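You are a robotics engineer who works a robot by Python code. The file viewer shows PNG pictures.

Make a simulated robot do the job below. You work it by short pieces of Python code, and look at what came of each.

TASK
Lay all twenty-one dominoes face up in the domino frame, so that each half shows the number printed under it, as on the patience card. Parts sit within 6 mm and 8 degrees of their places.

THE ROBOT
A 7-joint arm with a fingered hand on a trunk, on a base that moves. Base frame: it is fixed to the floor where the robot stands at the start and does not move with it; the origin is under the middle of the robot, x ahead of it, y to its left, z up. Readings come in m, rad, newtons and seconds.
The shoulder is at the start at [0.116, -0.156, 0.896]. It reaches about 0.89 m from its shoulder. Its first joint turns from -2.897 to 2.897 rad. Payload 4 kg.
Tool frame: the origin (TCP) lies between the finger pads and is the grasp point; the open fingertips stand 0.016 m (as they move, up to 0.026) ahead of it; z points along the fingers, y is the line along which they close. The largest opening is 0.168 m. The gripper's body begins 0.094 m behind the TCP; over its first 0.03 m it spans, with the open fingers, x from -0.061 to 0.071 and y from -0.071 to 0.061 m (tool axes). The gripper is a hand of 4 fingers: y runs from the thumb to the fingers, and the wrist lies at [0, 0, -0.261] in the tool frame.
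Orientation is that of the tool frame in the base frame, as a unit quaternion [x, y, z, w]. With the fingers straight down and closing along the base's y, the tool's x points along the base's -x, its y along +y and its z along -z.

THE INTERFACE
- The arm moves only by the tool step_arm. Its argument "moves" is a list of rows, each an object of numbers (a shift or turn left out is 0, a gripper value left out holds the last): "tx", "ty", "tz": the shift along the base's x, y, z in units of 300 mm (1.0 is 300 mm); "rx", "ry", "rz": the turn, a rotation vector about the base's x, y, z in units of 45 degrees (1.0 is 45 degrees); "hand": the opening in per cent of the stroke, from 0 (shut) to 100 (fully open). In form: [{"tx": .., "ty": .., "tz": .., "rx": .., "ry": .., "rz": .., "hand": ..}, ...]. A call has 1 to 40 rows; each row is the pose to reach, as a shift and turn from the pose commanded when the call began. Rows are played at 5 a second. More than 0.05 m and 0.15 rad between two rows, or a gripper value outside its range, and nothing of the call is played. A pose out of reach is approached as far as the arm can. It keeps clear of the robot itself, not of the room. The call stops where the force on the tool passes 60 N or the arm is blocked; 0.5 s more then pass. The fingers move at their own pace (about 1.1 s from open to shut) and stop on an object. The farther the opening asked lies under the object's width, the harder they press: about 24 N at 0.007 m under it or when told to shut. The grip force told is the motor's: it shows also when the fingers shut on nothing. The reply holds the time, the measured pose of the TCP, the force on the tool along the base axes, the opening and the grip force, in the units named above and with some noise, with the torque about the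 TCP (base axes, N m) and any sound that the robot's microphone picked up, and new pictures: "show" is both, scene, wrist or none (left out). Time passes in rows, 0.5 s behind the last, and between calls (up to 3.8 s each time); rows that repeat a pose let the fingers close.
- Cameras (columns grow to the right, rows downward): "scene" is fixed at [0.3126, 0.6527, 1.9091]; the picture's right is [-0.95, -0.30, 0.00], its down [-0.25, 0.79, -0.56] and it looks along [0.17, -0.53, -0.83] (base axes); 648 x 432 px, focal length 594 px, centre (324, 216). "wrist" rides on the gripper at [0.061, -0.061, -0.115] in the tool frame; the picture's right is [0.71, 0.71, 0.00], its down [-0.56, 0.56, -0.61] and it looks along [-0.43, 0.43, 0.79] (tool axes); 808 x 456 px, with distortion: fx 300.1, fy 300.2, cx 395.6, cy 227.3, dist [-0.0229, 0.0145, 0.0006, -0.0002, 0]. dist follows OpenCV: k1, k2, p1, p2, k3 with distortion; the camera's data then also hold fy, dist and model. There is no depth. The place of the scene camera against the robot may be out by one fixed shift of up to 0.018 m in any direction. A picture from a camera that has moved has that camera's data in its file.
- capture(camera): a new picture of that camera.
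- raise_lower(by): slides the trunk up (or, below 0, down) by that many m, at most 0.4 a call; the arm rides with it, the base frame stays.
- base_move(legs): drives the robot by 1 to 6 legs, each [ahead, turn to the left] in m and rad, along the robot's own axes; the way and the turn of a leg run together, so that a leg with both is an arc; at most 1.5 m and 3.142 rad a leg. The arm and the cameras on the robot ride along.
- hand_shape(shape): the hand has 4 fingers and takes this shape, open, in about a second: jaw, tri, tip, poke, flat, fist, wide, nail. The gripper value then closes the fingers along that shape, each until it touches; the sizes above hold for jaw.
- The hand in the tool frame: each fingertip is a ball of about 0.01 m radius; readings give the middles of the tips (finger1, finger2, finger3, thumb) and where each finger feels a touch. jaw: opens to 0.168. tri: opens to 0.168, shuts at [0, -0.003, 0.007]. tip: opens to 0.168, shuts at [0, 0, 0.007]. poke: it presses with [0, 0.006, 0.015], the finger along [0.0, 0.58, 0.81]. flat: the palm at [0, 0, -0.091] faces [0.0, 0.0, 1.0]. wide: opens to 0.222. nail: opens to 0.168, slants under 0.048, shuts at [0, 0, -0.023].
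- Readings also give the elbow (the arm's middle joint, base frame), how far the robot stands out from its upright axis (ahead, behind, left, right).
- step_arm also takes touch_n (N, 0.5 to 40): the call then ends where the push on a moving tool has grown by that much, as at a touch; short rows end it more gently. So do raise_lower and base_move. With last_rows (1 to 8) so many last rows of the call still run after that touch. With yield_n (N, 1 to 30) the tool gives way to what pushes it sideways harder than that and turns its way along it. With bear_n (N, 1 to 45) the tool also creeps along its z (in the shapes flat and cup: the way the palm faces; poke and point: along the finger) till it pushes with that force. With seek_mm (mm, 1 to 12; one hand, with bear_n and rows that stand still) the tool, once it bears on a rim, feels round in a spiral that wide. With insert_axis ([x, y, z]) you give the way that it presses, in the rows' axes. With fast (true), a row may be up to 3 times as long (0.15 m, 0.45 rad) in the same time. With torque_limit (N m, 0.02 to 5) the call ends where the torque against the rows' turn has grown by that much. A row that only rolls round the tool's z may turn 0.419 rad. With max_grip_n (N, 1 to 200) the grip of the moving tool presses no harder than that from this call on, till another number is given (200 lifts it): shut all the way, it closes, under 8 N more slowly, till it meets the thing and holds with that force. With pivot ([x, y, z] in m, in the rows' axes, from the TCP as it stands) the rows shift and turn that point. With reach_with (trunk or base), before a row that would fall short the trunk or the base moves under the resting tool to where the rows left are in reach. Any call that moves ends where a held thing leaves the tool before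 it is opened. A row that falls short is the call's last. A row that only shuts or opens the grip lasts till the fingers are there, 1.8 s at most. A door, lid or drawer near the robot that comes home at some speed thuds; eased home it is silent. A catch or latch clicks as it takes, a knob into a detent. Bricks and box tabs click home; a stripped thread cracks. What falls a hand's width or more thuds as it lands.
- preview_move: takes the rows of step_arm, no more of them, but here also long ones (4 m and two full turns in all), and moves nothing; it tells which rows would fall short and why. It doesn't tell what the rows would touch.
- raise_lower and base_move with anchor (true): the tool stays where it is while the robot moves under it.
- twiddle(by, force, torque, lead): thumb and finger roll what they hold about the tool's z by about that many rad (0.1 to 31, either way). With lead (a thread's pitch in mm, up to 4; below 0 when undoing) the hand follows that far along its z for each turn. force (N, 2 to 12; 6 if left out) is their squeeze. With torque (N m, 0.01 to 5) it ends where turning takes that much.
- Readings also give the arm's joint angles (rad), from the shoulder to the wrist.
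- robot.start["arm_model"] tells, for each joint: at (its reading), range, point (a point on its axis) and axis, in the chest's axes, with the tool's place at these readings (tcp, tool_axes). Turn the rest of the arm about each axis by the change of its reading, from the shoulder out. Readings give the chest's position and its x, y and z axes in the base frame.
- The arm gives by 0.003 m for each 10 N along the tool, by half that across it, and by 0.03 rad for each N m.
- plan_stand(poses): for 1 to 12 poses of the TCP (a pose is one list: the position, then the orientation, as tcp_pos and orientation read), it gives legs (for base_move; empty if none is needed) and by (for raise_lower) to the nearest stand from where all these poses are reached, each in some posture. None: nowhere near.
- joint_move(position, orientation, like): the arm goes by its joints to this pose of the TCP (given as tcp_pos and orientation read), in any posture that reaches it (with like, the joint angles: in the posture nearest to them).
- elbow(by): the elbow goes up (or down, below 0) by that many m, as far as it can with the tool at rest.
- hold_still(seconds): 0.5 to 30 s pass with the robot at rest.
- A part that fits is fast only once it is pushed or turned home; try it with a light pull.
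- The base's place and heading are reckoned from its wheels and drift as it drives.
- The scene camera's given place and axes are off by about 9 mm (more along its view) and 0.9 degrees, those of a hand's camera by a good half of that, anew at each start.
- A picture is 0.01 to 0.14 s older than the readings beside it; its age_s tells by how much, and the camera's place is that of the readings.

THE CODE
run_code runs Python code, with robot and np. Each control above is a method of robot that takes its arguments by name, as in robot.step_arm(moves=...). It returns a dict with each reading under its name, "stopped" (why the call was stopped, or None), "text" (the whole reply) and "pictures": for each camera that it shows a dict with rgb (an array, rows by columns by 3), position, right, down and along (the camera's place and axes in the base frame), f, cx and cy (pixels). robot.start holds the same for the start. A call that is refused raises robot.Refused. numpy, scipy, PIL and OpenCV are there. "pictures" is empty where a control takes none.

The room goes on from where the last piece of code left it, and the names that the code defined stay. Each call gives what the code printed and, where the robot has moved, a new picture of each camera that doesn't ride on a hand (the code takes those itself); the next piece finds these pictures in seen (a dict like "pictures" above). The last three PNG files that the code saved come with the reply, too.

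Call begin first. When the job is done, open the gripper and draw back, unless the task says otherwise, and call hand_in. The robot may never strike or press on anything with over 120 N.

Request:
begin()

```text
The code runs in /workdir/runs/start0.
clock: 0.0
tcp_pos: [0.3477, -0.3418, 1.0146]
orientation: [-0.001, 1.0, 0.0, 0.0]
ft_force: [0.5, 0.2, -0.5]
ft_torque: [0.0, 0.0, 0.02]
finger_gap: 0.1678
grip_force: 0.1
shape: jaw
fingertips: [[0.0924, 0.0, 0.0066], [-0.0006, 0.093, 0.0072], [-0.0932, 0.0001, 0.0067], [0.0, -0.0935, 0.0066]]
joint angles: [1.229, -0.431, -0.066, 1.637, -0.508, 1.571, -1.859]
elbow: [0.1274, -0.1671, 1.2403]
trunk travel left (down, up): [-0.46, 0.13]
robot x, y, heading: [-0.001, -0.0006, -0.001]
stands out: [0.453, 0.255, 0.267, 0.447]
chest position: [0.0004, -0.0004, 0.977]
chest axes: [[1.0, 0.0, 0.0], [0.0, 1.0, 0.0001], [0.0, -0.0001, 1.0]]
at 0 s; pictures: scene
```

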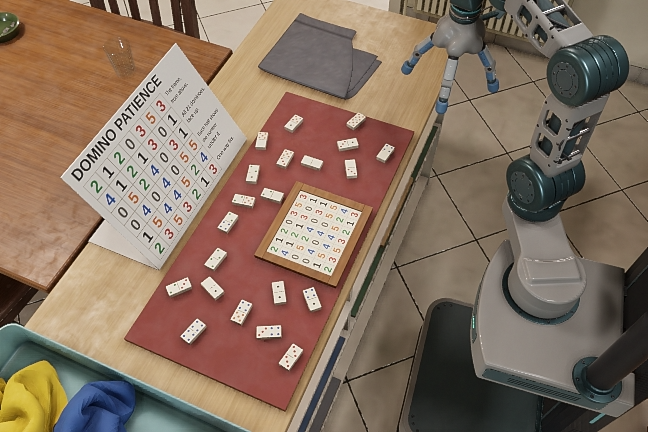

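```python
import numpy as np, cv2, json
from PIL import Image
for k,v in robot.start.items():
    if k not in ('pictures',): print(k, v)
print(robot.start['pictures'].keys())
for k,v in robot.start['pictures']['scene'].items():
    if k!='rgb': print(k,v)
r=robot.capture(camera='wrist')
print(r.keys())
for k,v in r['pictures']['wrist'].items():
    if k!='rgb': print(k,v)
Image.fromarray(r['pictures']['wrist']['rgb']).save('w.png')
im=robot.start['pictures']['scene']['rgb']
Image.fromarray(im).resize((1944,1296),Image.LANCZOS).save('s.png')
print(dir(robot))
```

```text
stopped None
text clock: 0.0
tcp_pos: [0.3477, -0.3418, 1.0146]
orientation: [-0.001, 1.0, 0.0, 0.0]
ft_force: [0.5, 0.2, -0.5]
ft_torque: [0.0, 0.0, 0.02]
finger_gap: 0.1678
grip_force: 0.1
shape: jaw
fingertips: [[0.0924, 0.0, 0.0066], [-0.0006, 0.093, 0.0072], [-0.0932, 0.0001, 0.0067], [0.0, -0.0935, 0.0066]]
joint angles: [1.229, -0.431, -0.066, 1.637, -0.508, 1.571, -1.859]
elbow: [0.1274, -0.1671, 1.2403]
trunk travel left (down, up): [-0.46, 0.13]
robot x, y, heading: [-0.001, -0.0006, -0.001]
stands out: [0.453, 0.255, 0.267, 0.447]
chest position: [0.0004, -0.0004, 0.977]
chest axes: [[1.0, 0.0, 0.0], [0.0, 1.0, 0.0001], [0.0, -0.0001, 1.0]]
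clock 0.0
tcp_pos [0.3477, -0.3418, 1.0146]
orientation [-0.001, 1.0, 0.0, 0.0]
ft_force [0.5, 0.2, -0.5]
ft_torque [0.0, 0.0, 0.02]
finger_gap 0.1678
grip_force 0.1
shape jaw
fingertips [[0.0924, 0.0, 0.0066], [-0.0006, 0.093, 0.0072], [-0.0932, 0.0001, 0.0067], [0.0, -0.0935, 0.0066]]
joint angles [1.229, -0.431, -0.066, 1.637, -0.508, 1.571, -1.859]
elbow [0.1274, -0.1671, 1.2403]
trunk travel left (down, up) [-0.46, 0.13]
robot x, y, heading [-0.001, -0.0006, -0.001]
stands out [0.453, 0.255, 0.267, 0.447]
chest position [0.0004, -0.0004, 0.977]
chest axes [[1.0, 0.0, 0.0], [0.0, 1.0, 0.0001], [0.0, -0.0001, 1.0]]
arm_model {'at': [1.22784, -0.43179, -0.06702, 1.63782, -0.50807, 1.5708, -1.85895], 'range': [[-2.86234, 2.86234], [-2.35619, 2.35619], [-1.46608, 2.05949], [0.03491, 2.56563], [-1.46608, 1.46608], [-2.00713, 2.00713], [-3.00197, 3.00197]], 'point': [[0.06, 0.0001, -0.1597], [0.1158, -0.1563, -0.0797], [0.1158, -0.1563, 0.0001], [0.1286, -0.1693, 0.2642], [0.2766, -0.3205, 0.3001], [0.3484, -0.3418, 0.3001], [0.3484, -0.3418, 0.2301]], 'axis': [[0.0, -0.0001, -1.0], [0.0, -0.0001, -1.0], [0.7146, 0.6995, -0.0001], [0.7146, 0.6995, -0.0001], [0.0, 0.0, -1.0], [0.2841, 0.9588, 0.0], [0.0, -0.0001, -1.0]], 'slides': [False, False, False, False, False, False, False], 'tcp': [0.3484, -0.3418, 0.0393], 'tool_axes': [[-1.0, 0.0, 0.0], [0.0, 1.0, -0.0001], [0.0, -0.0001, -1.0]]}
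dict_keys(['scene', 'wrist'])
position [0.3126 0.6527 1.9091]
right [-0.9545 -0.2983  0.    ]
down [-0.2481  0.794  -0.555 ]
along [ 0.1656 -0.5298 -0.8318]
f 593.5
cx 324.0
cy 216.0
age_s 0.028
dict_keys(['stopped', 'text', 'taken', 'pictures'])
position [ 0.2867 -0.4011  1.1312]
right [-0.708   0.7062  0.0021]
down [0.5575 0.5571 0.6155]
along [ 0.4335  0.4369 -0.7882]
f 300.1
cx 395.6
cy 227.3
fy 300.2
dist [-0.0229  0.0145  0.0006 -0.0002  0.    ]
model radial
age_s 0.045
['Refused', '__class__', '__delattr__', '__dict__', '__dir__', '__doc__', '__eq__', '__firstlineno__', '__format__', '__ge__', '__getattr__', '__getattribute__', '__getstate__', '__gt__', '__hash__', '__init__', '__init_subclass__', '__le__', '__lt__', '__module__', '__ne__', '__new__', '__reduce__', '__reduce_ex__', '__repr__', '__setattr__', '__sizeof__', '__static_attributes__', '__str__', '__subclasshook__', '__weakref__', '_answer', '_n', 'start']
at 0 s; pictures: w.png, s.png
```

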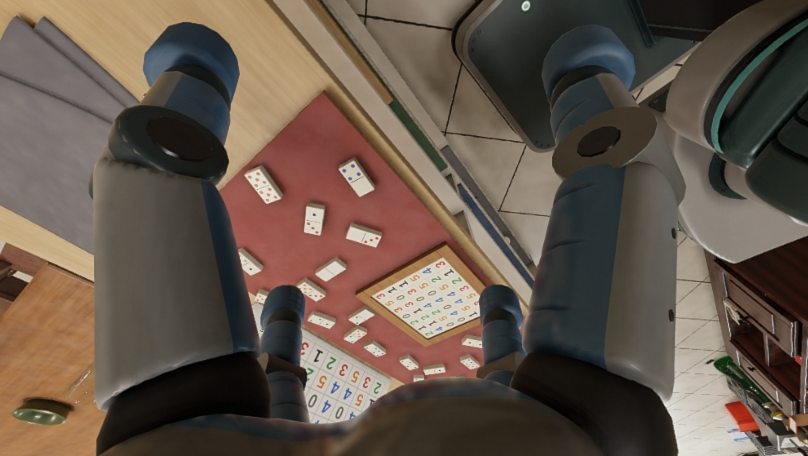

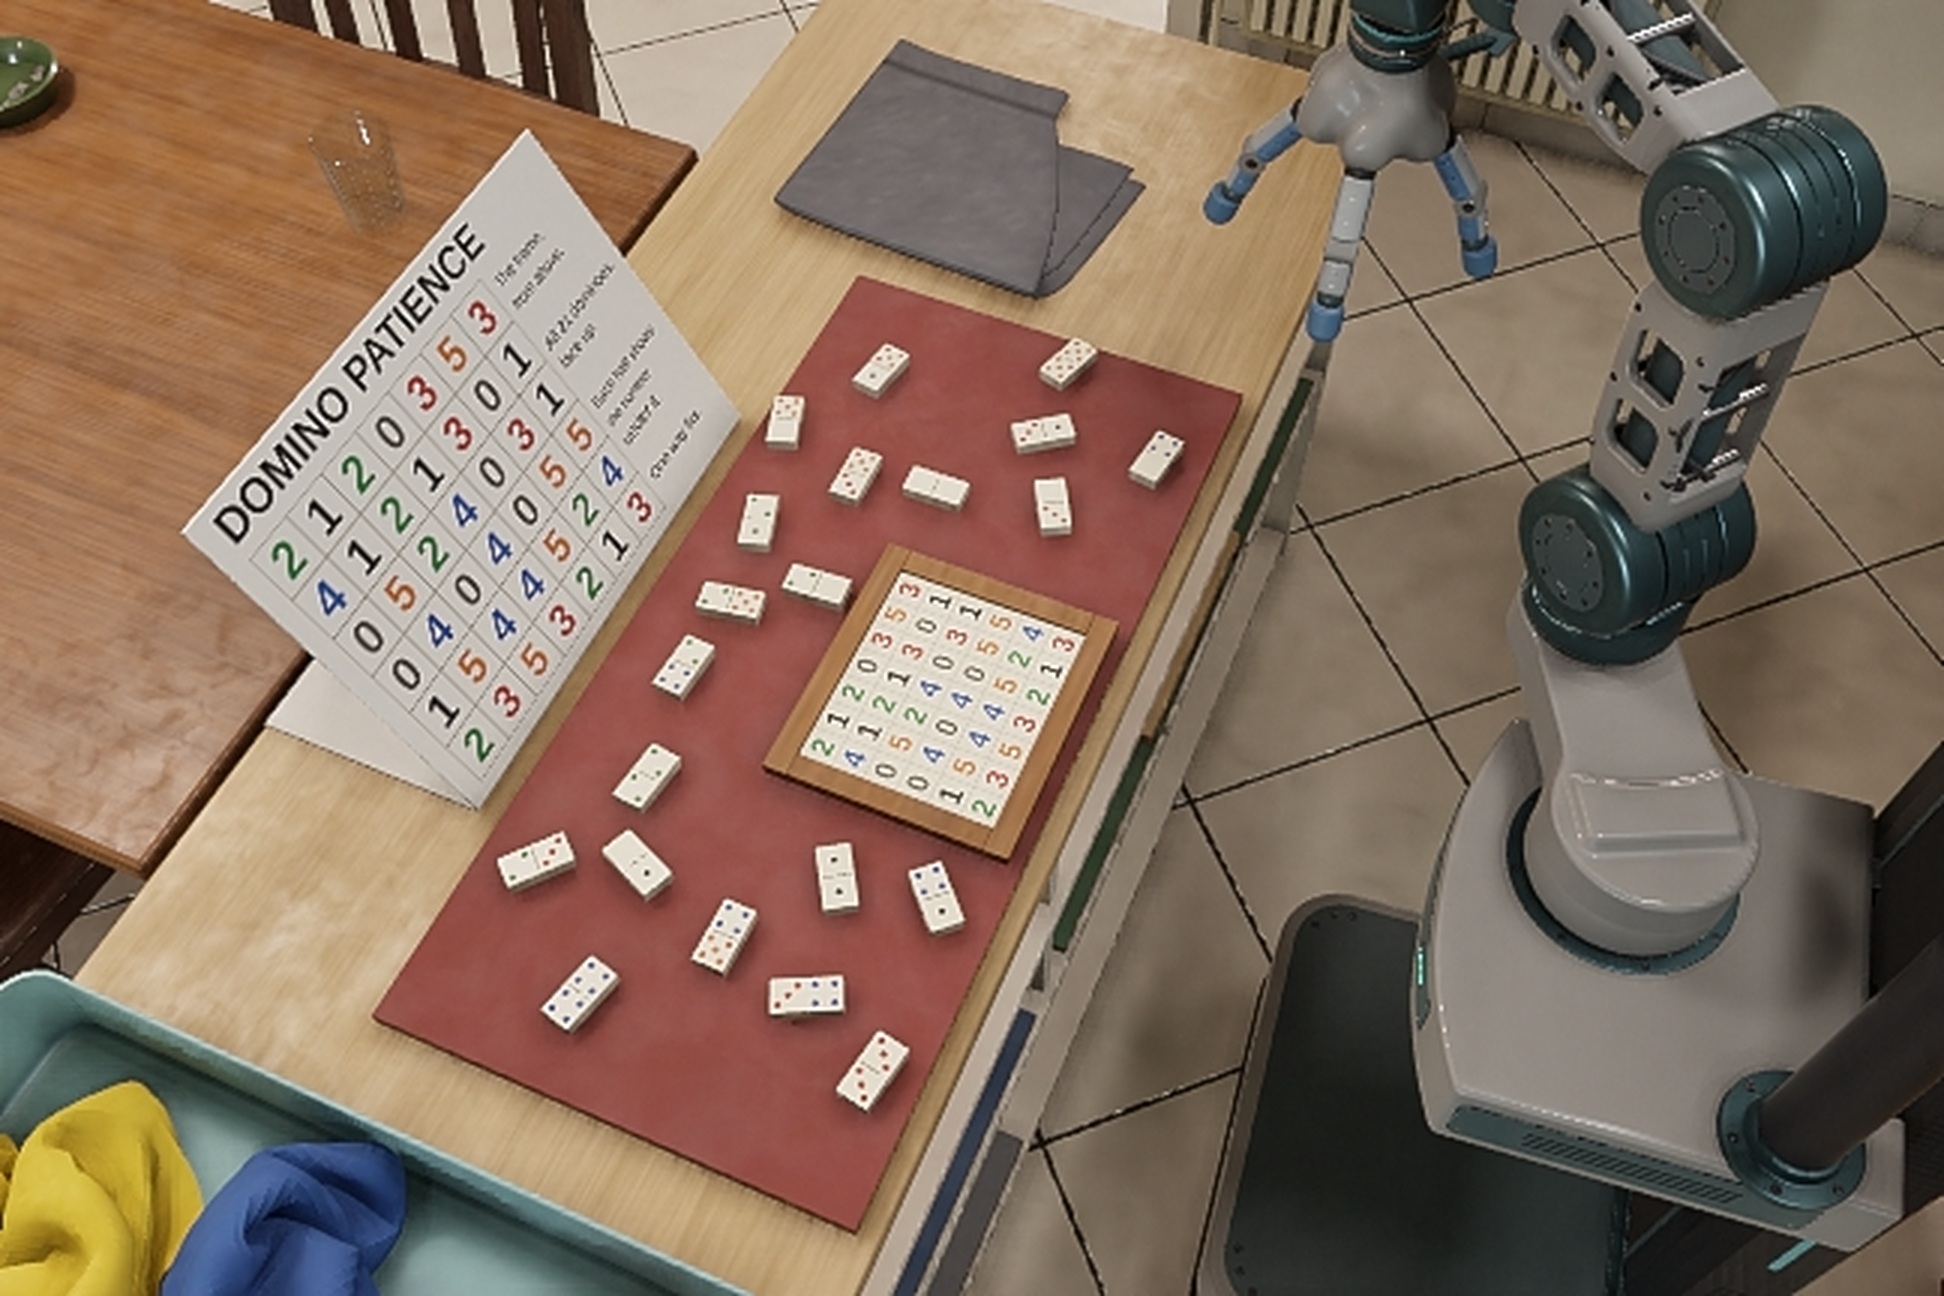

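```python
import time
G=[[2,1,2,0,3,5,3],[4,1,2,1,3,0,1],[0,5,2,4,0,3,1],[0,4,0,4,0,5,5],[1,5,4,4,5,2,4],[2,3,5,3,2,1,3]]
sols=[]
def solve(used,occ,pl):
    for i in range(42):
        if i not in occ: break
    else:
        sols.append(list(pl)); return
    r_,c_=divmod(i,7)
    for dr,dc in((0,1),(1,0)):
        r2,c2=r_+dr,c_+dc
        if r2<6 and c2<7 and r2*7+c2 not in occ:
            k=tuple(sorted((G[r_][c_],G[r2][c2])))
            if k not in used:
                solve(used|{k},occ|{i,r2*7+c2},pl+[((r_,c_),(r2,c2))])
solve(frozenset(),frozenset(),[])
print(len(sols))
for s in sols:
    L=[[' ']*7 for _ in range(6)]
    for n,(a,b) in enumerate(s):
        L[a[0]][a[1]]=L[b[0]][b[1]]=chr(97+n)
        print(chr(97+n),a,b,G[a[0]][a[1]],G[b[0]][b[1]])
    for i in range(6): print(' '.join(f'{L[i][j]}{G[i][j]}' for j in range(7)))
def ray(p,u,v):
    if 'dist' in p:
        K=np.array([[p['f'],0,p['cx']],[0,p['fy'],p['cy']],[0,0,1]])
        x,y=cv2.undistortPoints(np.array([[[u,v]]],float),K,np.array(p['dist']))[0,0]
    else:
        x,y=(u-p['cx'])/p['f'],(v-p['cy'])/p['f']
    d=np.array(p['right'])*x+np.array(p['down'])*y+np.array(p['along'])
    return np.array(p['position']),d/np.linalg.norm(d)
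def tri(rays):
    A=np.zeros((3,3));b=np.zeros(3)
    for o,d in rays:
        M=np.eye(3)-np.outer(d,d);A+=M;b+=M@o
    X=np.linalg.solve(A,b)
    return X,[np.linalg.norm(np.cross(X-o,d)) for o,d in rays]
def onz(p,u,v,z):
    o,d=ray(p,u,v); return o+d*(z-o[2])/d[2]
S0=robot.start['pictures']['scene'];W0=r['pictures']['wrist']
for a,b in [((1241/3,395/3),(325,90)),((1117/3,623/3),(445,242)),((890/3,545/3),(356,293)),((1157/3,457/3),(356,176)),((1069/3,362/3),(263,184))]:
    print(tri([ray(S0,*a),ray(W0,*b)]))
```

```text
1
a (0, 0) (0, 1) 2 1
b (0, 2) (1, 2) 2 2
c (0, 3) (1, 3) 0 1
d (0, 4) (1, 4) 3 3
e (0, 5) (0, 6) 5 3
f (1, 0) (1, 1) 4 1
g (1, 5) (2, 5) 0 3
h (1, 6) (2, 6) 1 1
i (2, 0) (2, 1) 0 5
j (2, 2) (3, 2) 2 0
k (2, 3) (3, 3) 4 4
l (2, 4) (3, 4) 0 0
m (3, 0) (3, 1) 0 4
n (3, 5) (3, 6) 5 5
o (4, 0) (4, 1) 1 5
p (4, 2) (5, 2) 4 5
q (4, 3) (5, 3) 4 3
r (4, 4) (5, 4) 5 2
s (4, 5) (4, 6) 2 4
t (5, 0) (5, 1) 2 3
u (5, 5) (5, 6) 1 3
a2 a1 b2 c0 d3 e5 e3
f4 f1 b2 c1 d3 g0 h1
i0 i5 j2 k4 l0 g3 h1
m0 m4 j0 k4 l0 n5 n5
o1 o5 p4 q4 r5 s2 s4
t2 t3 p5 q3 r2 u1 u3
(array([ 0.40180629, -0.3956776 ,  0.7630287 ]), [np.float64(0.0031528676971391075), np.float64(0.003152867697138922)])
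(array([ 0.44333966, -0.12765687,  0.77446749]), [np.float64(0.005110347577461644), np.float64(0.00511034757746161)])
(array([ 0.6342459 , -0.14742826,  0.77538016]), [np.float64(0.004599259328401007), np.float64(0.004599259328401069)])
(array([ 0.45425749, -0.30060678,  0.77298028]), [np.float64(0.0051263512395079685), np.float64(0.005126351239507917)])
(array([ 0.5516349 , -0.38158064,  0.77415895]), [np.float64(0.005374242243347623), np.float64(0.005374242243347466)])
at 0 s; pictures: none, as the robot has not moved
```

```python
from scipy.spatial.transform import Rotation as Rot
def proj(p,X):
    X=np.asarray(X,float)
    d=X-np.array(p['position'])
    x=d@np.array(p['right']);y=d@np.array(p['down']);z=d@np.array(p['along'])
    x=x/z;y=y/z
    if 'dist' in p:
        k1,k2,p1,p2,k3=p['dist'];r2=x*x+y*y
        s=1+k1*r2+k2*r2*r2+k3*r2**3
        x,y=x*s+2*p1*x*y+p2*(r2+2*x*x),y*s+p1*(r2+2*y*y)+2*p2*x*y
        return np.stack([x*p['f']+p['cx'],y*p['fy']+p['cy']],-1)
    return np.stack([x*p['f']+p['cx'],y*p['f']+p['cy']],-1)
def ortho(p,z,x0,x1,y0,y1,res=0.0005,grid=0.05):
    # picture: up = +x, left = +y
    xs=np.arange(x1,x0,-res);ys=np.arange(y1,y0,-res)
    Y,X=np.meshgrid(ys,xs)
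    P=np.stack([X,Y,np.full_like(X,z)],-1)
    uv=proj(p,P).astype(np.float32)
    behind=((P-np.array(p['position']))@np.array(p['along']))<0.01
    uv[behind]=-100
    im=cv2.remap(np.ascontiguousarray(p['rgb']),uv[...,0],uv[...,1],cv2.INTER_CUBIC)
    if grid:
        for x in np.arange(np.ceil(x0/grid)*grid,x1,grid):
            v=int(round((x1-x)/res));cv2.line(im,(0,v),(12,v),(0,255,255),1);cv2.putText(im,f'{x:.2f}',(14,v+4),0,0.4,(0,255,255),1)
        for y in np.arange(np.ceil(y0/grid)*grid,y1,grid):
            u=int(round((y1-y)/res));cv2.line(im,(u,0),(u,12),(0,255,255),1);cv2.putText(im,f'{y:.2f}',(u-15,26),0,0.4,(0,255,255),1)
    return im
Image.fromarray(ortho(S0,0.774,0.35,0.9,-0.5,0.45)).save('o.png')
```

```text
at 0 s; pictures: o.png
```

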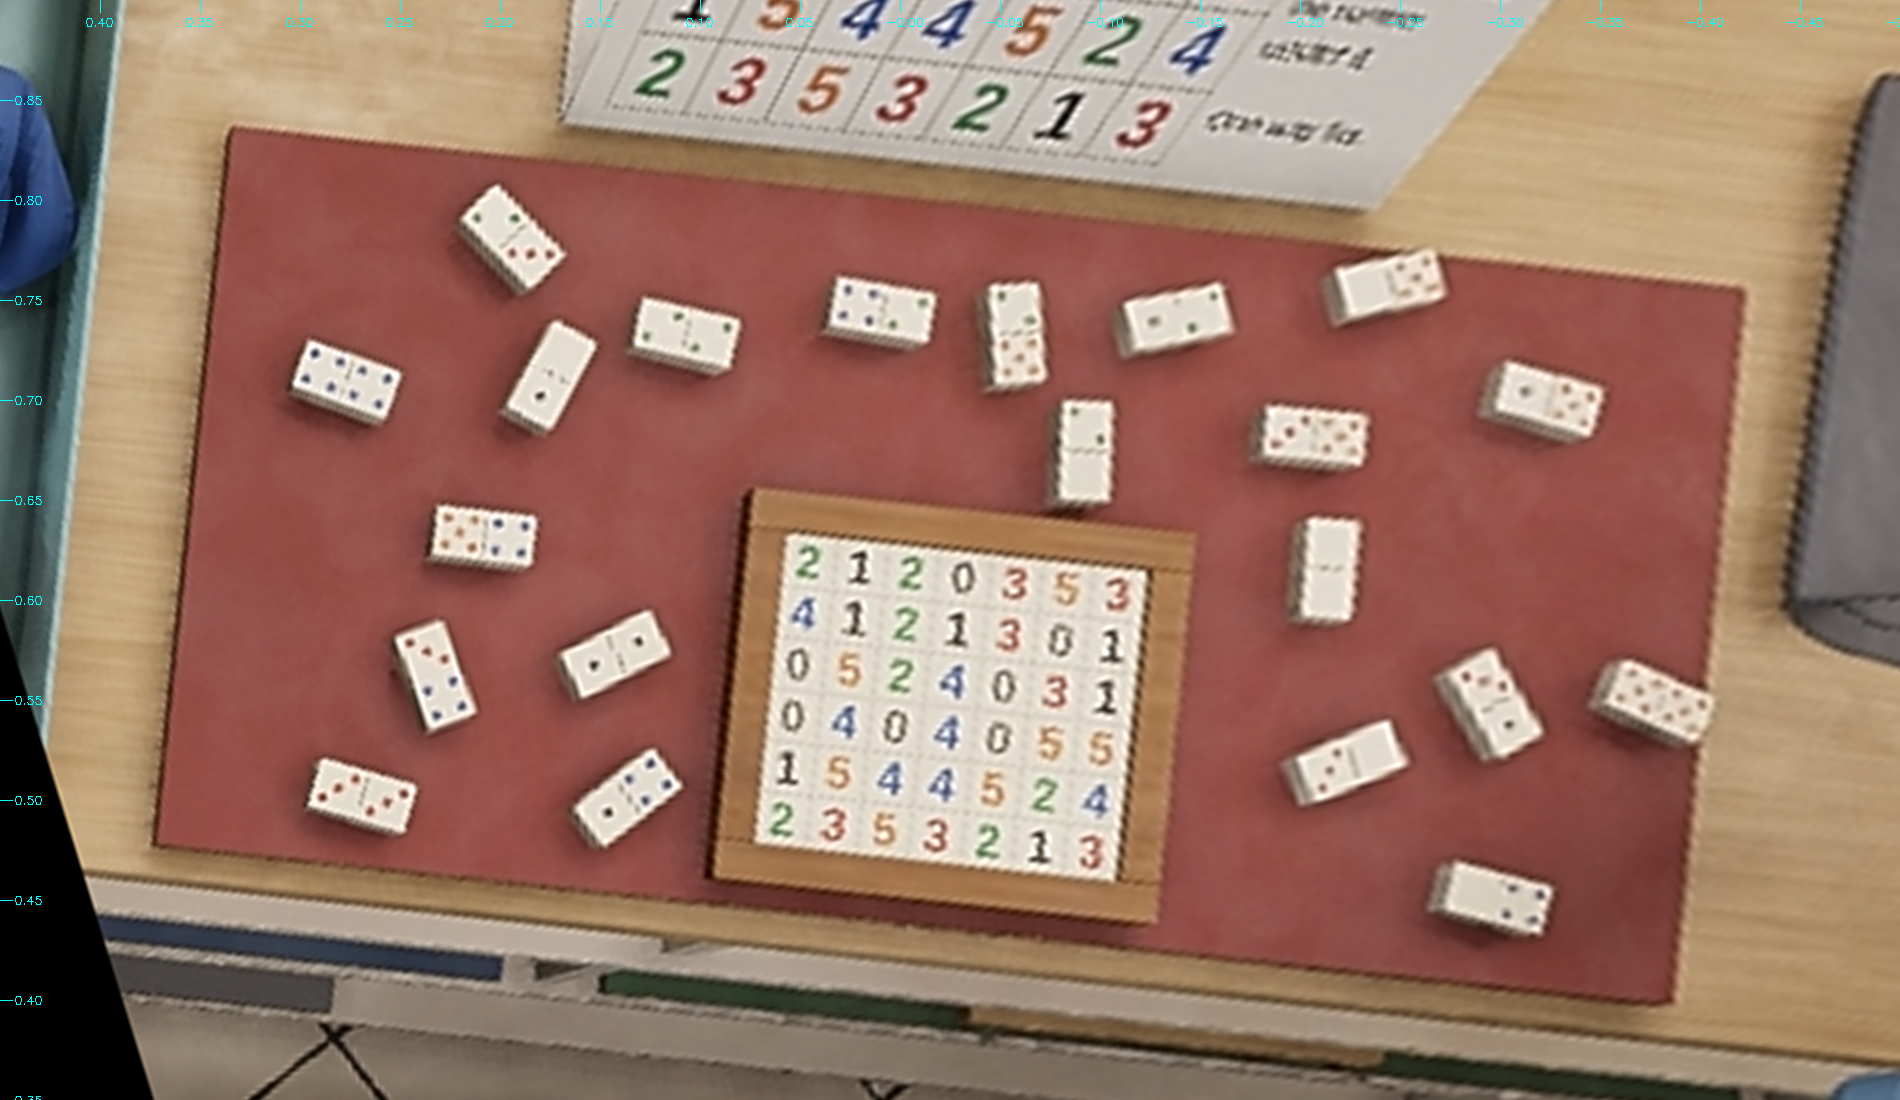

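```python
def show(r,keys=('clock','tcp_pos','orientation','ft_force','finger_gap','grip_force','fingertips','stopped')):
    print({k:r.get(k) for k in keys})
r=robot.hand_shape(shape='tip');print(r['text'])
ims=[]
for sh in ('tip','nail'):
    if sh=='nail':
        r=robot.hand_shape(shape='nail');show(r)
    for h in (40,28,22,18,14,8):
        r=robot.step_arm(moves=[{'hand':h}]*3,show='wrist' if h in(14,) else 'none');print(sh,h,r['finger_gap'],r['fingertips'])
        if h==14:
            ims.append(r['pictures']['wrist']['rgb'])
            s=robot.capture(camera='scene')['pictures']['scene']['rgb']
            Image.fromarray(s[0:140,370:540]).resize((1020,840),Image.LANCZOS).save(f's_{sh}.png')
Image.fromarray(np.vstack(ims)).resize((1616,1824),Image.LANCZOS).save('w.png')
```

```text
clock: 0.9
tcp_pos: [0.3477, -0.3418, 1.0146]
orientation: [-0.001, 1.0, 0.0, 0.0]
ft_force: [0.0, -0.4, 0.5]
ft_torque: [-0.01, -0.02, -0.01]
finger_gap: 0.1678
grip_force: 0.1
shape: tip
fingertips: [[0.1203, -0.0001, -0.0086], [-0.0006, 0.093, 0.0072], [-0.1193, -0.0003, -0.0094], [0.0, -0.0935, 0.0066]]
joint angles: [1.229, -0.431, -0.066, 1.637, -0.508, 1.571, -1.859]
elbow: [0.1274, -0.1671, 1.2403]
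trunk travel left (down, up): [-0.46, 0.13]
robot x, y, heading: [-0.001, -0.0006, -0.001]
stands out: [0.482, 0.255, 0.267, 0.447]
chest position: [0.0004, -0.0004, 0.977]
chest axes: [[1.0, 0.0, 0.0], [0.0, 1.0, 0.0001], [0.0, -0.0001, 1.0]]
tip 40 0.0668 [[0.1238, 0.0, -0.0133], [0.0001, 0.0432, 0.0067], [-0.1237, 0.0002, -0.0128], [0.0002, -0.0431, 0.0076]]
tip 28 0.0464 [[0.1238, 0.0, -0.0133], [0.0001, 0.0336, 0.0066], [-0.1237, 0.0002, -0.0128], [0.0003, -0.0337, 0.0064]]
tip 22 0.0378 [[0.1235, 0.0003, -0.0117], [-0.0002, 0.0261, 0.0051], [-0.1229, -0.0005, -0.0121], [0.0004, -0.0271, 0.0057]]
tip 18 0.031 [[0.1235, 0.0003, -0.0117], [-0.0003, 0.0234, 0.0059], [-0.1229, -0.0005, -0.0121], [0.0004, -0.0244, 0.0067]]
tip 14 0.0236 [[0.1241, -0.0004, -0.0114], [0.0002, 0.0206, 0.0065], [-0.1243, 0.0002, -0.0114], [-0.0001, -0.0206, 0.0055]]
tip 8 0.015 [[0.1138, -0.0006, -0.0055], [0.0004, 0.0056, 0.0001], [-0.1142, 0.0003, -0.0053], [0.0007, -0.0102, 0.0032]]
{'clock': 10.4, 'tcp_pos': [0.3477, -0.3418, 1.0146], 'orientation': [-0.001, 1.0, 0.0, 0.0], 'ft_force': [0.1, 0.6, 0.1], 'finger_gap': 0.1671, 'grip_force': 0.1, 'fingertips': [[0.1236, -0.0004, -0.0124], [-0.0002, 0.0922, 0.0063], [-0.1238, -0.0001, -0.0127], [-0.0002, -0.0925, 0.0077]], 'stopped': None}
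nail 40 0.0675 [[0.1241, 0.0006, -0.0119], [0.0, 0.0431, 0.0009], [-0.1236, -0.0004, -0.0119], [-0.0002, -0.0427, 0.0003]]
nail 28 0.0468 [[0.1241, 0.0006, -0.0119], [0.0004, 0.0331, -0.0242], [-0.1236, -0.0004, -0.0119], [-0.0005, -0.0332, -0.0208]]
nail 22 0.0375 [[0.1231, 0.0001, -0.0134], [-0.0002, 0.0283, -0.0235], [-0.124, -0.0005, -0.0134], [-0.0007, -0.0289, -0.0229]]
nail 18 0.0297 [[0.1239, -0.0005, -0.0117], [-0.0001, 0.0241, -0.0244], [-0.1242, 0.0005, -0.0122], [0.0004, -0.0244, -0.0229]]
nail 14 0.0237 [[0.1237, 0.0004, -0.0133], [0.0003, 0.0205, -0.0238], [-0.1246, -0.0002, -0.0126], [0.0003, -0.0211, -0.0234]]
nail 8 0.0129 [[0.1215, -0.0007, -0.0118], [0.0001, 0.0149, -0.0242], [-0.123, 0.0001, -0.0118], [-0.0001, -0.0158, -0.0241]]
at 20 s; pictures: scene, s_tip.png, s_nail.png, w.png
```

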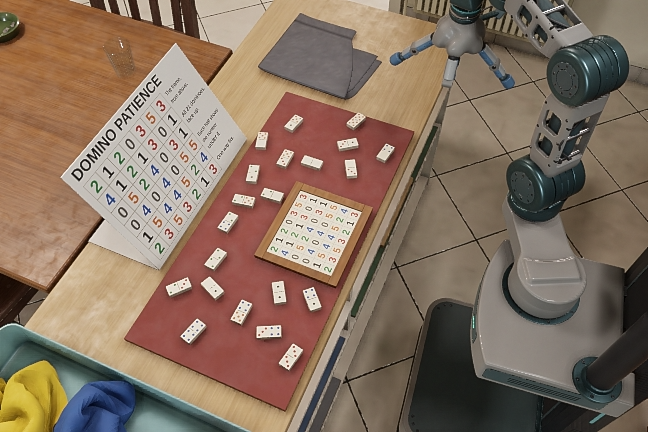

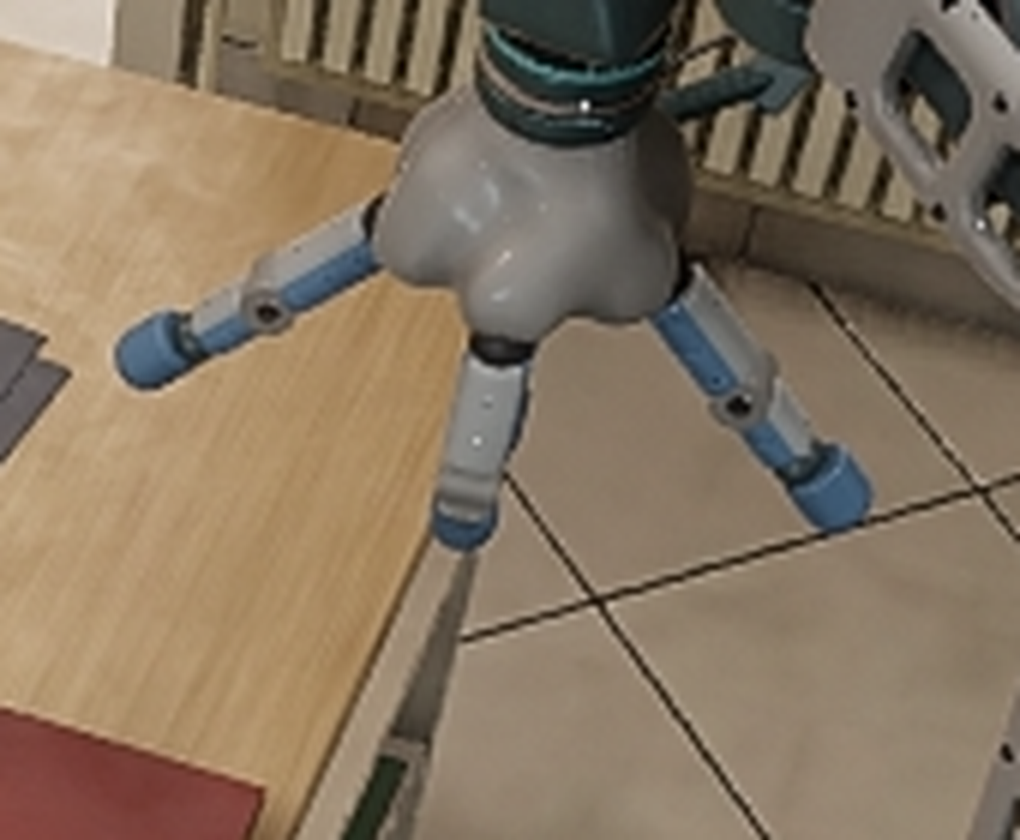

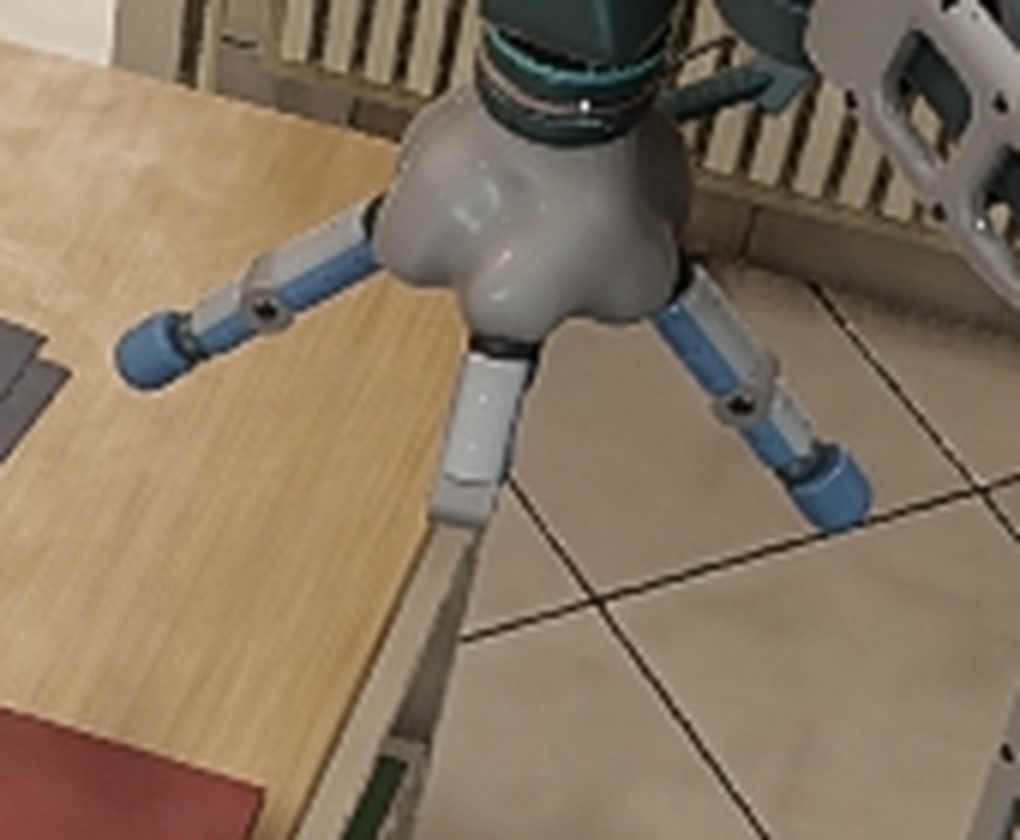

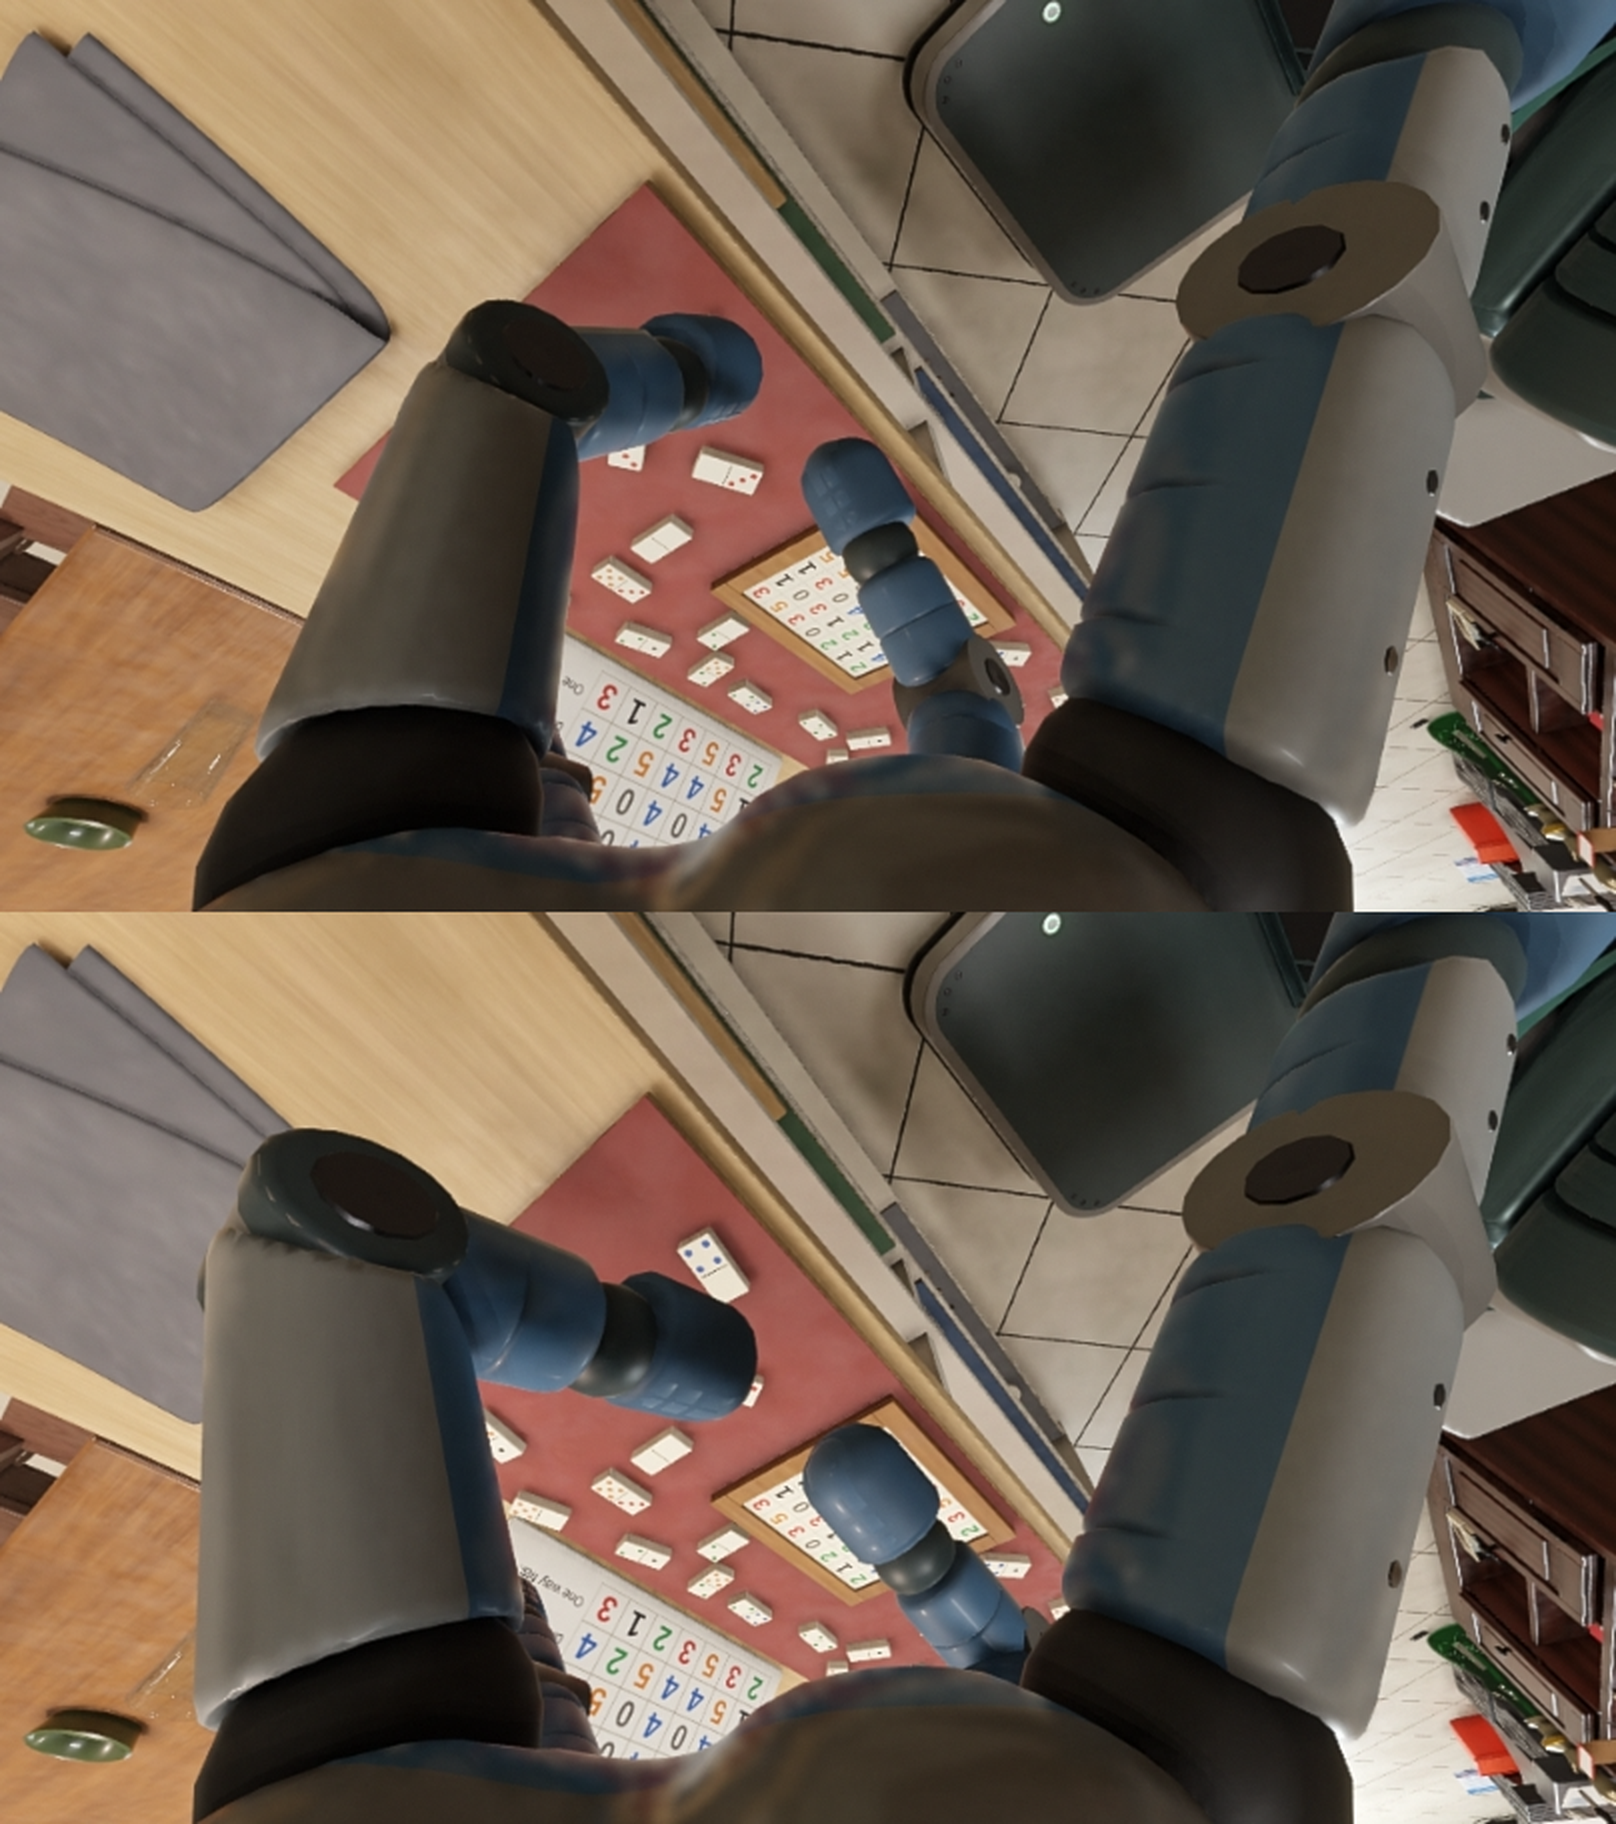

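```python
r=robot.hand_shape(shape='tip')
for h in (40,34,30,22,18,14,10):
    r=robot.step_arm(moves=[{'hand':h}]*8);print(h,r['finger_gap'],r['fingertips'])
r=robot.step_arm(moves=[{'hand':40}]*5)
def Rdown(yaw):  # yaw deg; 0 = closing along base y
    return Rot.from_euler('z',yaw,degrees=True)*Rot.from_quat([0,1,0,0])
def px2xy(u,v): return (0.9-v*0.0005,0.45-u*0.0005)
D0={'23':(512,238),'44':(347,381),'01':(550,376),'22':(686,335),'24':(882,312),'25':(1015,335),'12':(1177,320),'05':(1388,287),'15':(1545,400),'35':(1312,436),'02':(1084,452),'00':(1327,570),'45':(485,538),'34':(436,675),'11':(615,654),'33':(362,795),'14':(627,797),'03':(1348,762),'13':(1491,703),'55':(1655,702),'04':(1494,898)}
D0={k:px2xy(*v) for k,v in D0.items()}
print(D0)
ps=[[*D0[k],0.79,*Rdown(0).as_quat()] for k in ('23','44','05','15','55','04','33','14')]
print(robot.plan_stand(poses=ps))
for z in (0.05,0.1,0.15,0.2,0.25,0.3): print(z,onz(S0,427,302,z),onz(S0,399,425,z))
```

```text
40 0.0658 [[0.1243, 0.0005, -0.0123], [0.0002, 0.0427, 0.0064], [-0.1238, -0.0004, -0.0126], [0.0005, -0.0435, 0.0068]]
34 0.057 [[0.1243, 0.0005, -0.0123], [0.0001, 0.0385, 0.0055], [-0.1238, -0.0004, -0.0126], [-0.0002, -0.0376, 0.007]]
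30 0.0507 [[0.1238, 0.0006, -0.0125], [0.0001, 0.034, 0.0065], [-0.1237, 0.0004, -0.0131], [0.0002, -0.0352, 0.006]]
22 0.0372 [[0.1238, 0.0006, -0.0125], [0.0001, 0.0275, 0.0068], [-0.1237, 0.0004, -0.0131], [0.0, -0.0275, 0.0065]]
18 0.0303 [[0.1241, 0.0001, -0.012], [-0.0006, 0.0246, 0.0069], [-0.1237, 0.0004, -0.0131], [0.0005, -0.0249, 0.0063]]
14 0.0223 [[0.1235, 0.0003, -0.0134], [-0.0004, 0.0209, 0.0067], [-0.1237, 0.0006, -0.0123], [0.0005, -0.0212, 0.0068]]
10 0.0161 [[0.1235, 0.0003, -0.0134], [-0.0005, 0.0181, 0.0065], [-0.1238, 0.0006, -0.0123], [-0.0003, -0.0182, 0.0072]]
{'23': (0.781, 0.194), '44': (0.7095, 0.27649999999999997), '01': (0.712, 0.175), '22': (0.7325, 0.10699999999999998), '24': (0.744, 0.009000000000000008), '25': (0.7325, -0.05750000000000005), '12': (0.74, -0.1385), '05': (0.7565, -0.24400000000000005), '15': (0.7, -0.32249999999999995), '35': (0.682, -0.20600000000000002), '02': (0.674, -0.09200000000000003), '00': (0.615, -0.21349999999999997), '45': (0.631, 0.20750000000000002), '34': (0.5625, 0.232), '11': (0.573, 0.14250000000000002), '33': (0.5025, 0.269), '14': (0.5015000000000001, 0.1365), '03': (0.519, -0.22400000000000003), '13': (0.5485, -0.29550000000000004), '55': (0.5489999999999999, -0.3775), '04': (0.451, -0.297)}
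{'stopped': None, 'text': 'legs: [[0.0, 0.464], [0.1677, 0.0], [0.0, -0.464]]\nby: 0.1', 'legs': [[0.0, 0.464], [0.1677, 0.0], [0.0, -0.464]], 'by': 0.1, 'pictures': {}}
0.05 [ 0.23923055 -0.29805594  0.05      ] [0.23588778 0.13167729 0.05      ]
0.1 [ 0.24120381 -0.27248561  0.1       ] [0.23795094 0.14569005 0.1       ]
0.15 [ 0.24317706 -0.24691528  0.15      ] [0.24001409 0.15970282 0.15      ]
0.2 [ 0.24515031 -0.22134495  0.2       ] [0.24207725 0.17371559 0.2       ]
0.25 [ 0.24712356 -0.19577463  0.25      ] [0.2441404  0.18772836 0.25      ]
0.3 [ 0.24909681 -0.1702043   0.3       ] [0.24620356 0.20174112 0.3       ]
at 39 s; pictures: scene
```

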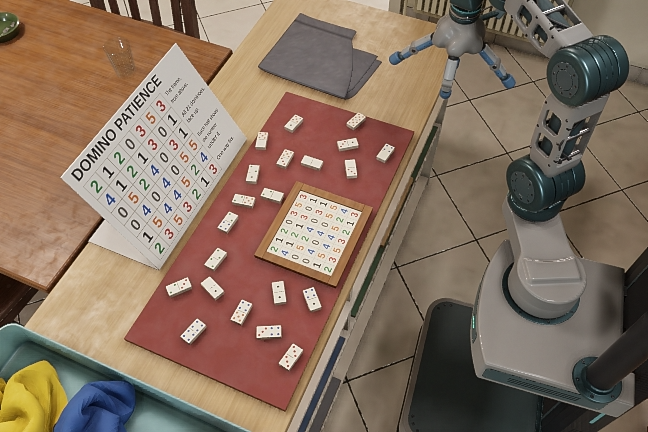

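```python
AM=robot.start['arm_model']
q0=np.array(AM['at']);rng=np.array(AM['range']);pts=np.array(AM['point']);axs=np.array(AM['axis']);axs/=np.linalg.norm(axs,axis=1)[:,None]
def fk(q):
    Rm=np.eye(3);t=np.zeros(3);J=[]
    for i in range(7):
        J.append(Rm@pts[i]+t)
        Ri=Rot.from_rotvec(axs[i]*(q[i]-q0[i])).as_matrix()
        t=t+Rm@(pts[i]-Ri@pts[i]);Rm=Rm@Ri
    return Rm@np.array(AM['tcp'])+t,Rm@np.array(AM['tool_axes']).T,np.array(J)
from scipy.optimize import least_squares
def ik(p,R,chest,qi=None):
    qi=q0 if qi is None else qi
    def f(q):
        a,b,_=fk(q);return np.r_[a+chest-p,0.3*Rot.from_matrix(b@R.as_matrix().T).as_rotvec(),0.0005*(q-qi)]
    s=least_squares(f,np.clip(qi,rng[:,0]+.01,rng[:,1]-.01),bounds=(rng[:,0],rng[:,1]))
    return s.x,np.linalg.norm(s.fun[:6])
for dx,dz in((0.08,0),(0.11,0),(0.11,0.06),(0.13,0.06)):
    print(dx,dz)
    for k in ('23','44','05','15','04','33','14'):
        out=[]
        for z in(0.78,0.88):
            q,e=ik(np.array([*D0[k],z]),Rdown(0),np.array([dx,0,0.977+dz]));out.append((np.round(q,2).tolist(),round(e,4)))
        print(k,out)
Image.fromarray(seen['scene']['rgb'][100:432,270:520]).resize((1000,1328),Image.LANCZOS).save('s.png')
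```

```text
0.08 0
23 [([0.07, -0.48, 0.96, 0.94, -0.0, 1.24, -1.16], np.float64(0.0)), ([-0.03, -0.35, 0.87, 0.75, -0.0, 1.52, -1.19], np.float64(0.0))]
44 [([0.05, -0.66, 0.83, 1.17, -0.0, 1.14, -0.96], np.float64(0.0)), ([-0.03, -0.57, 0.71, 1.03, -0.0, 1.41, -0.98], np.float64(0.0))]
05 [([0.68, -0.4, 0.9, 1.05, -0.0, 1.2, -1.85], np.float64(0.0)), ([0.62, -0.32, 0.81, 0.85, -0.0, 1.48, -1.87], np.float64(0.0))]
15 [([0.85, -0.43, 0.82, 1.18, -0.0, 1.14, -1.99], np.float64(0.0)), ([0.79, -0.36, 0.72, 1.01, -0.0, 1.41, -2.0], np.float64(0.0))]
04 [([1.22, -0.72, 0.15, 2.27, -0.0, 0.73, -2.08], np.float64(0.0)), ([1.19, -0.67, -0.07, 2.12, -0.0, 1.09, -2.09], np.float64(0.0))]
33 [([0.28, -1.28, 0.4, 1.89, -0.0, 0.85, -0.57], np.float64(0.0)), ([0.19, -1.17, 0.19, 1.81, -0.0, 1.14, -0.59], np.float64(0.0))]
14 [([0.5, -1.29, 0.19, 2.21, -0.0, 0.74, -0.78], np.float64(0.0)), ([0.4, -1.16, -0.07, 2.12, -0.0, 1.09, -0.8], np.float64(0.0))]
0.11 0
23 [([0.15, -0.6, 0.85, 1.14, -0.0, 1.16, -1.12], np.float64(0.0)), ([0.08, -0.51, 0.73, 0.99, -0.0, 1.42, -1.14], np.float64(0.0))]
44 [([0.1, -0.76, 0.75, 1.31, -0.0, 1.08, -0.91], np.float64(0.0)), ([0.03, -0.68, 0.61, 1.18, -0.0, 1.34, -0.92], np.float64(0.0))]
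05 [([0.76, -0.49, 0.79, 1.25, -0.0, 1.11, -1.84], np.float64(0.0)), ([0.71, -0.42, 0.68, 1.08, -0.0, 1.38, -1.86], np.float64(0.0))]
15 [([0.91, -0.49, 0.73, 1.35, -0.0, 1.06, -1.99], np.float64(0.0)), ([0.87, -0.43, 0.61, 1.2, -0.0, 1.34, -2.0], np.float64(0.0))]
04 [([1.27, -0.73, 0.08, 2.36, -0.0, 0.71, -2.11], np.float64(0.0)), ([1.24, -0.68, -0.15, 2.2, -0.0, 1.09, -2.12], np.float64(0.0))]
33 [([0.3, -1.38, 0.37, 1.95, -0.0, 0.83, -0.5], np.float64(0.0)), ([0.2, -1.26, 0.14, 1.88, -0.0, 1.13, -0.51], np.float64(0.0))]
14 [([0.53, -1.39, 0.14, 2.27, -0.0, 0.72, -0.71], np.float64(0.0)), ([0.4, -1.25, -0.14, 2.19, -0.0, 1.09, -0.73], np.float64(0.0))]
0.11 0.06
23 [([0.16, -0.62, 0.96, 1.16, -0.0, 1.03, -1.11], np.float64(0.0)), ([0.13, -0.58, 0.79, 1.1, -0.0, 1.25, -1.12], np.float64(0.0))]
44 [([0.12, -0.78, 0.87, 1.32, -0.0, 0.95, -0.9], np.float64(0.0)), ([0.08, -0.73, 0.69, 1.28, -0.0, 1.18, -0.91], np.float64(0.0))]
05 [([0.77, -0.5, 0.9, 1.27, -0.0, 0.97, -1.84], np.float64(0.0)), ([0.74, -0.47, 0.73, 1.2, -0.0, 1.21, -1.85], np.float64(0.0))]
15 [([0.92, -0.51, 0.84, 1.37, -0.0, 0.92, -1.99], np.float64(0.0)), ([0.9, -0.47, 0.67, 1.31, -0.0, 1.17, -2.0], np.float64(0.0))]
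04 [([1.3, -0.78, 0.29, 2.37, -0.0, 0.48, -2.1], np.float64(0.0)), ([1.25, -0.71, -0.03, 2.31, -0.0, 0.86, -2.12], np.float64(0.0))]
33 [([0.37, -1.44, 0.55, 1.92, -0.0, 0.67, -0.5], np.float64(0.0)), ([0.26, -1.33, 0.27, 1.93, -0.0, 0.94, -0.5], np.float64(0.0))]
14 [([0.63, -1.5, 0.37, 2.23, -0.0, 0.54, -0.7], np.float64(0.0)), ([0.47, -1.32, 0.01, 2.27, -0.0, 0.87, -0.71], np.float64(0.0))]
0.13 0.06
23 [([0.21, -0.69, 0.9, 1.26, -0.0, 0.98, -1.08], np.float64(0.0)), ([0.17, -0.65, 0.73, 1.21, -0.0, 1.21, -1.09], np.float64(0.0))]
44 [([0.15, -0.85, 0.83, 1.41, -0.0, 0.91, -0.87], np.float64(0.0)), ([0.1, -0.8, 0.64, 1.36, -0.0, 1.14, -0.88], np.float64(0.0))]
05 [([0.81, -0.55, 0.84, 1.38, -0.0, 0.92, -1.84], np.float64(0.0)), ([0.79, -0.51, 0.66, 1.32, -0.0, 1.16, -1.85], np.float64(0.0))]
15 [([0.96, -0.54, 0.79, 1.47, -0.0, 0.88, -1.99], np.float64(0.0)), ([0.94, -0.51, 0.61, 1.41, -0.0, 1.12, -2.0], np.float64(0.0))]
04 [([1.33, -0.78, 0.26, 2.43, -0.0, 0.46, -2.12], np.float64(0.0)), ([1.28, -0.71, -0.08, 2.37, -0.0, 0.86, -2.14], np.float64(0.0))]
33 [([0.39, -1.51, 0.53, 1.95, -0.0, 0.66, -0.45], np.float64(0.0)), ([0.28, -1.4, 0.25, 1.96, -0.0, 0.93, -0.45], np.float64(0.0))]
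14 [([0.67, -1.6, 0.36, 2.25, -0.0, 0.53, -0.65], np.float64(0.0)), ([0.49, -1.41, -0.02, 2.3, -0.0, 0.86, -0.66], np.float64(0.0))]
at 39 s; pictures: s.png
```

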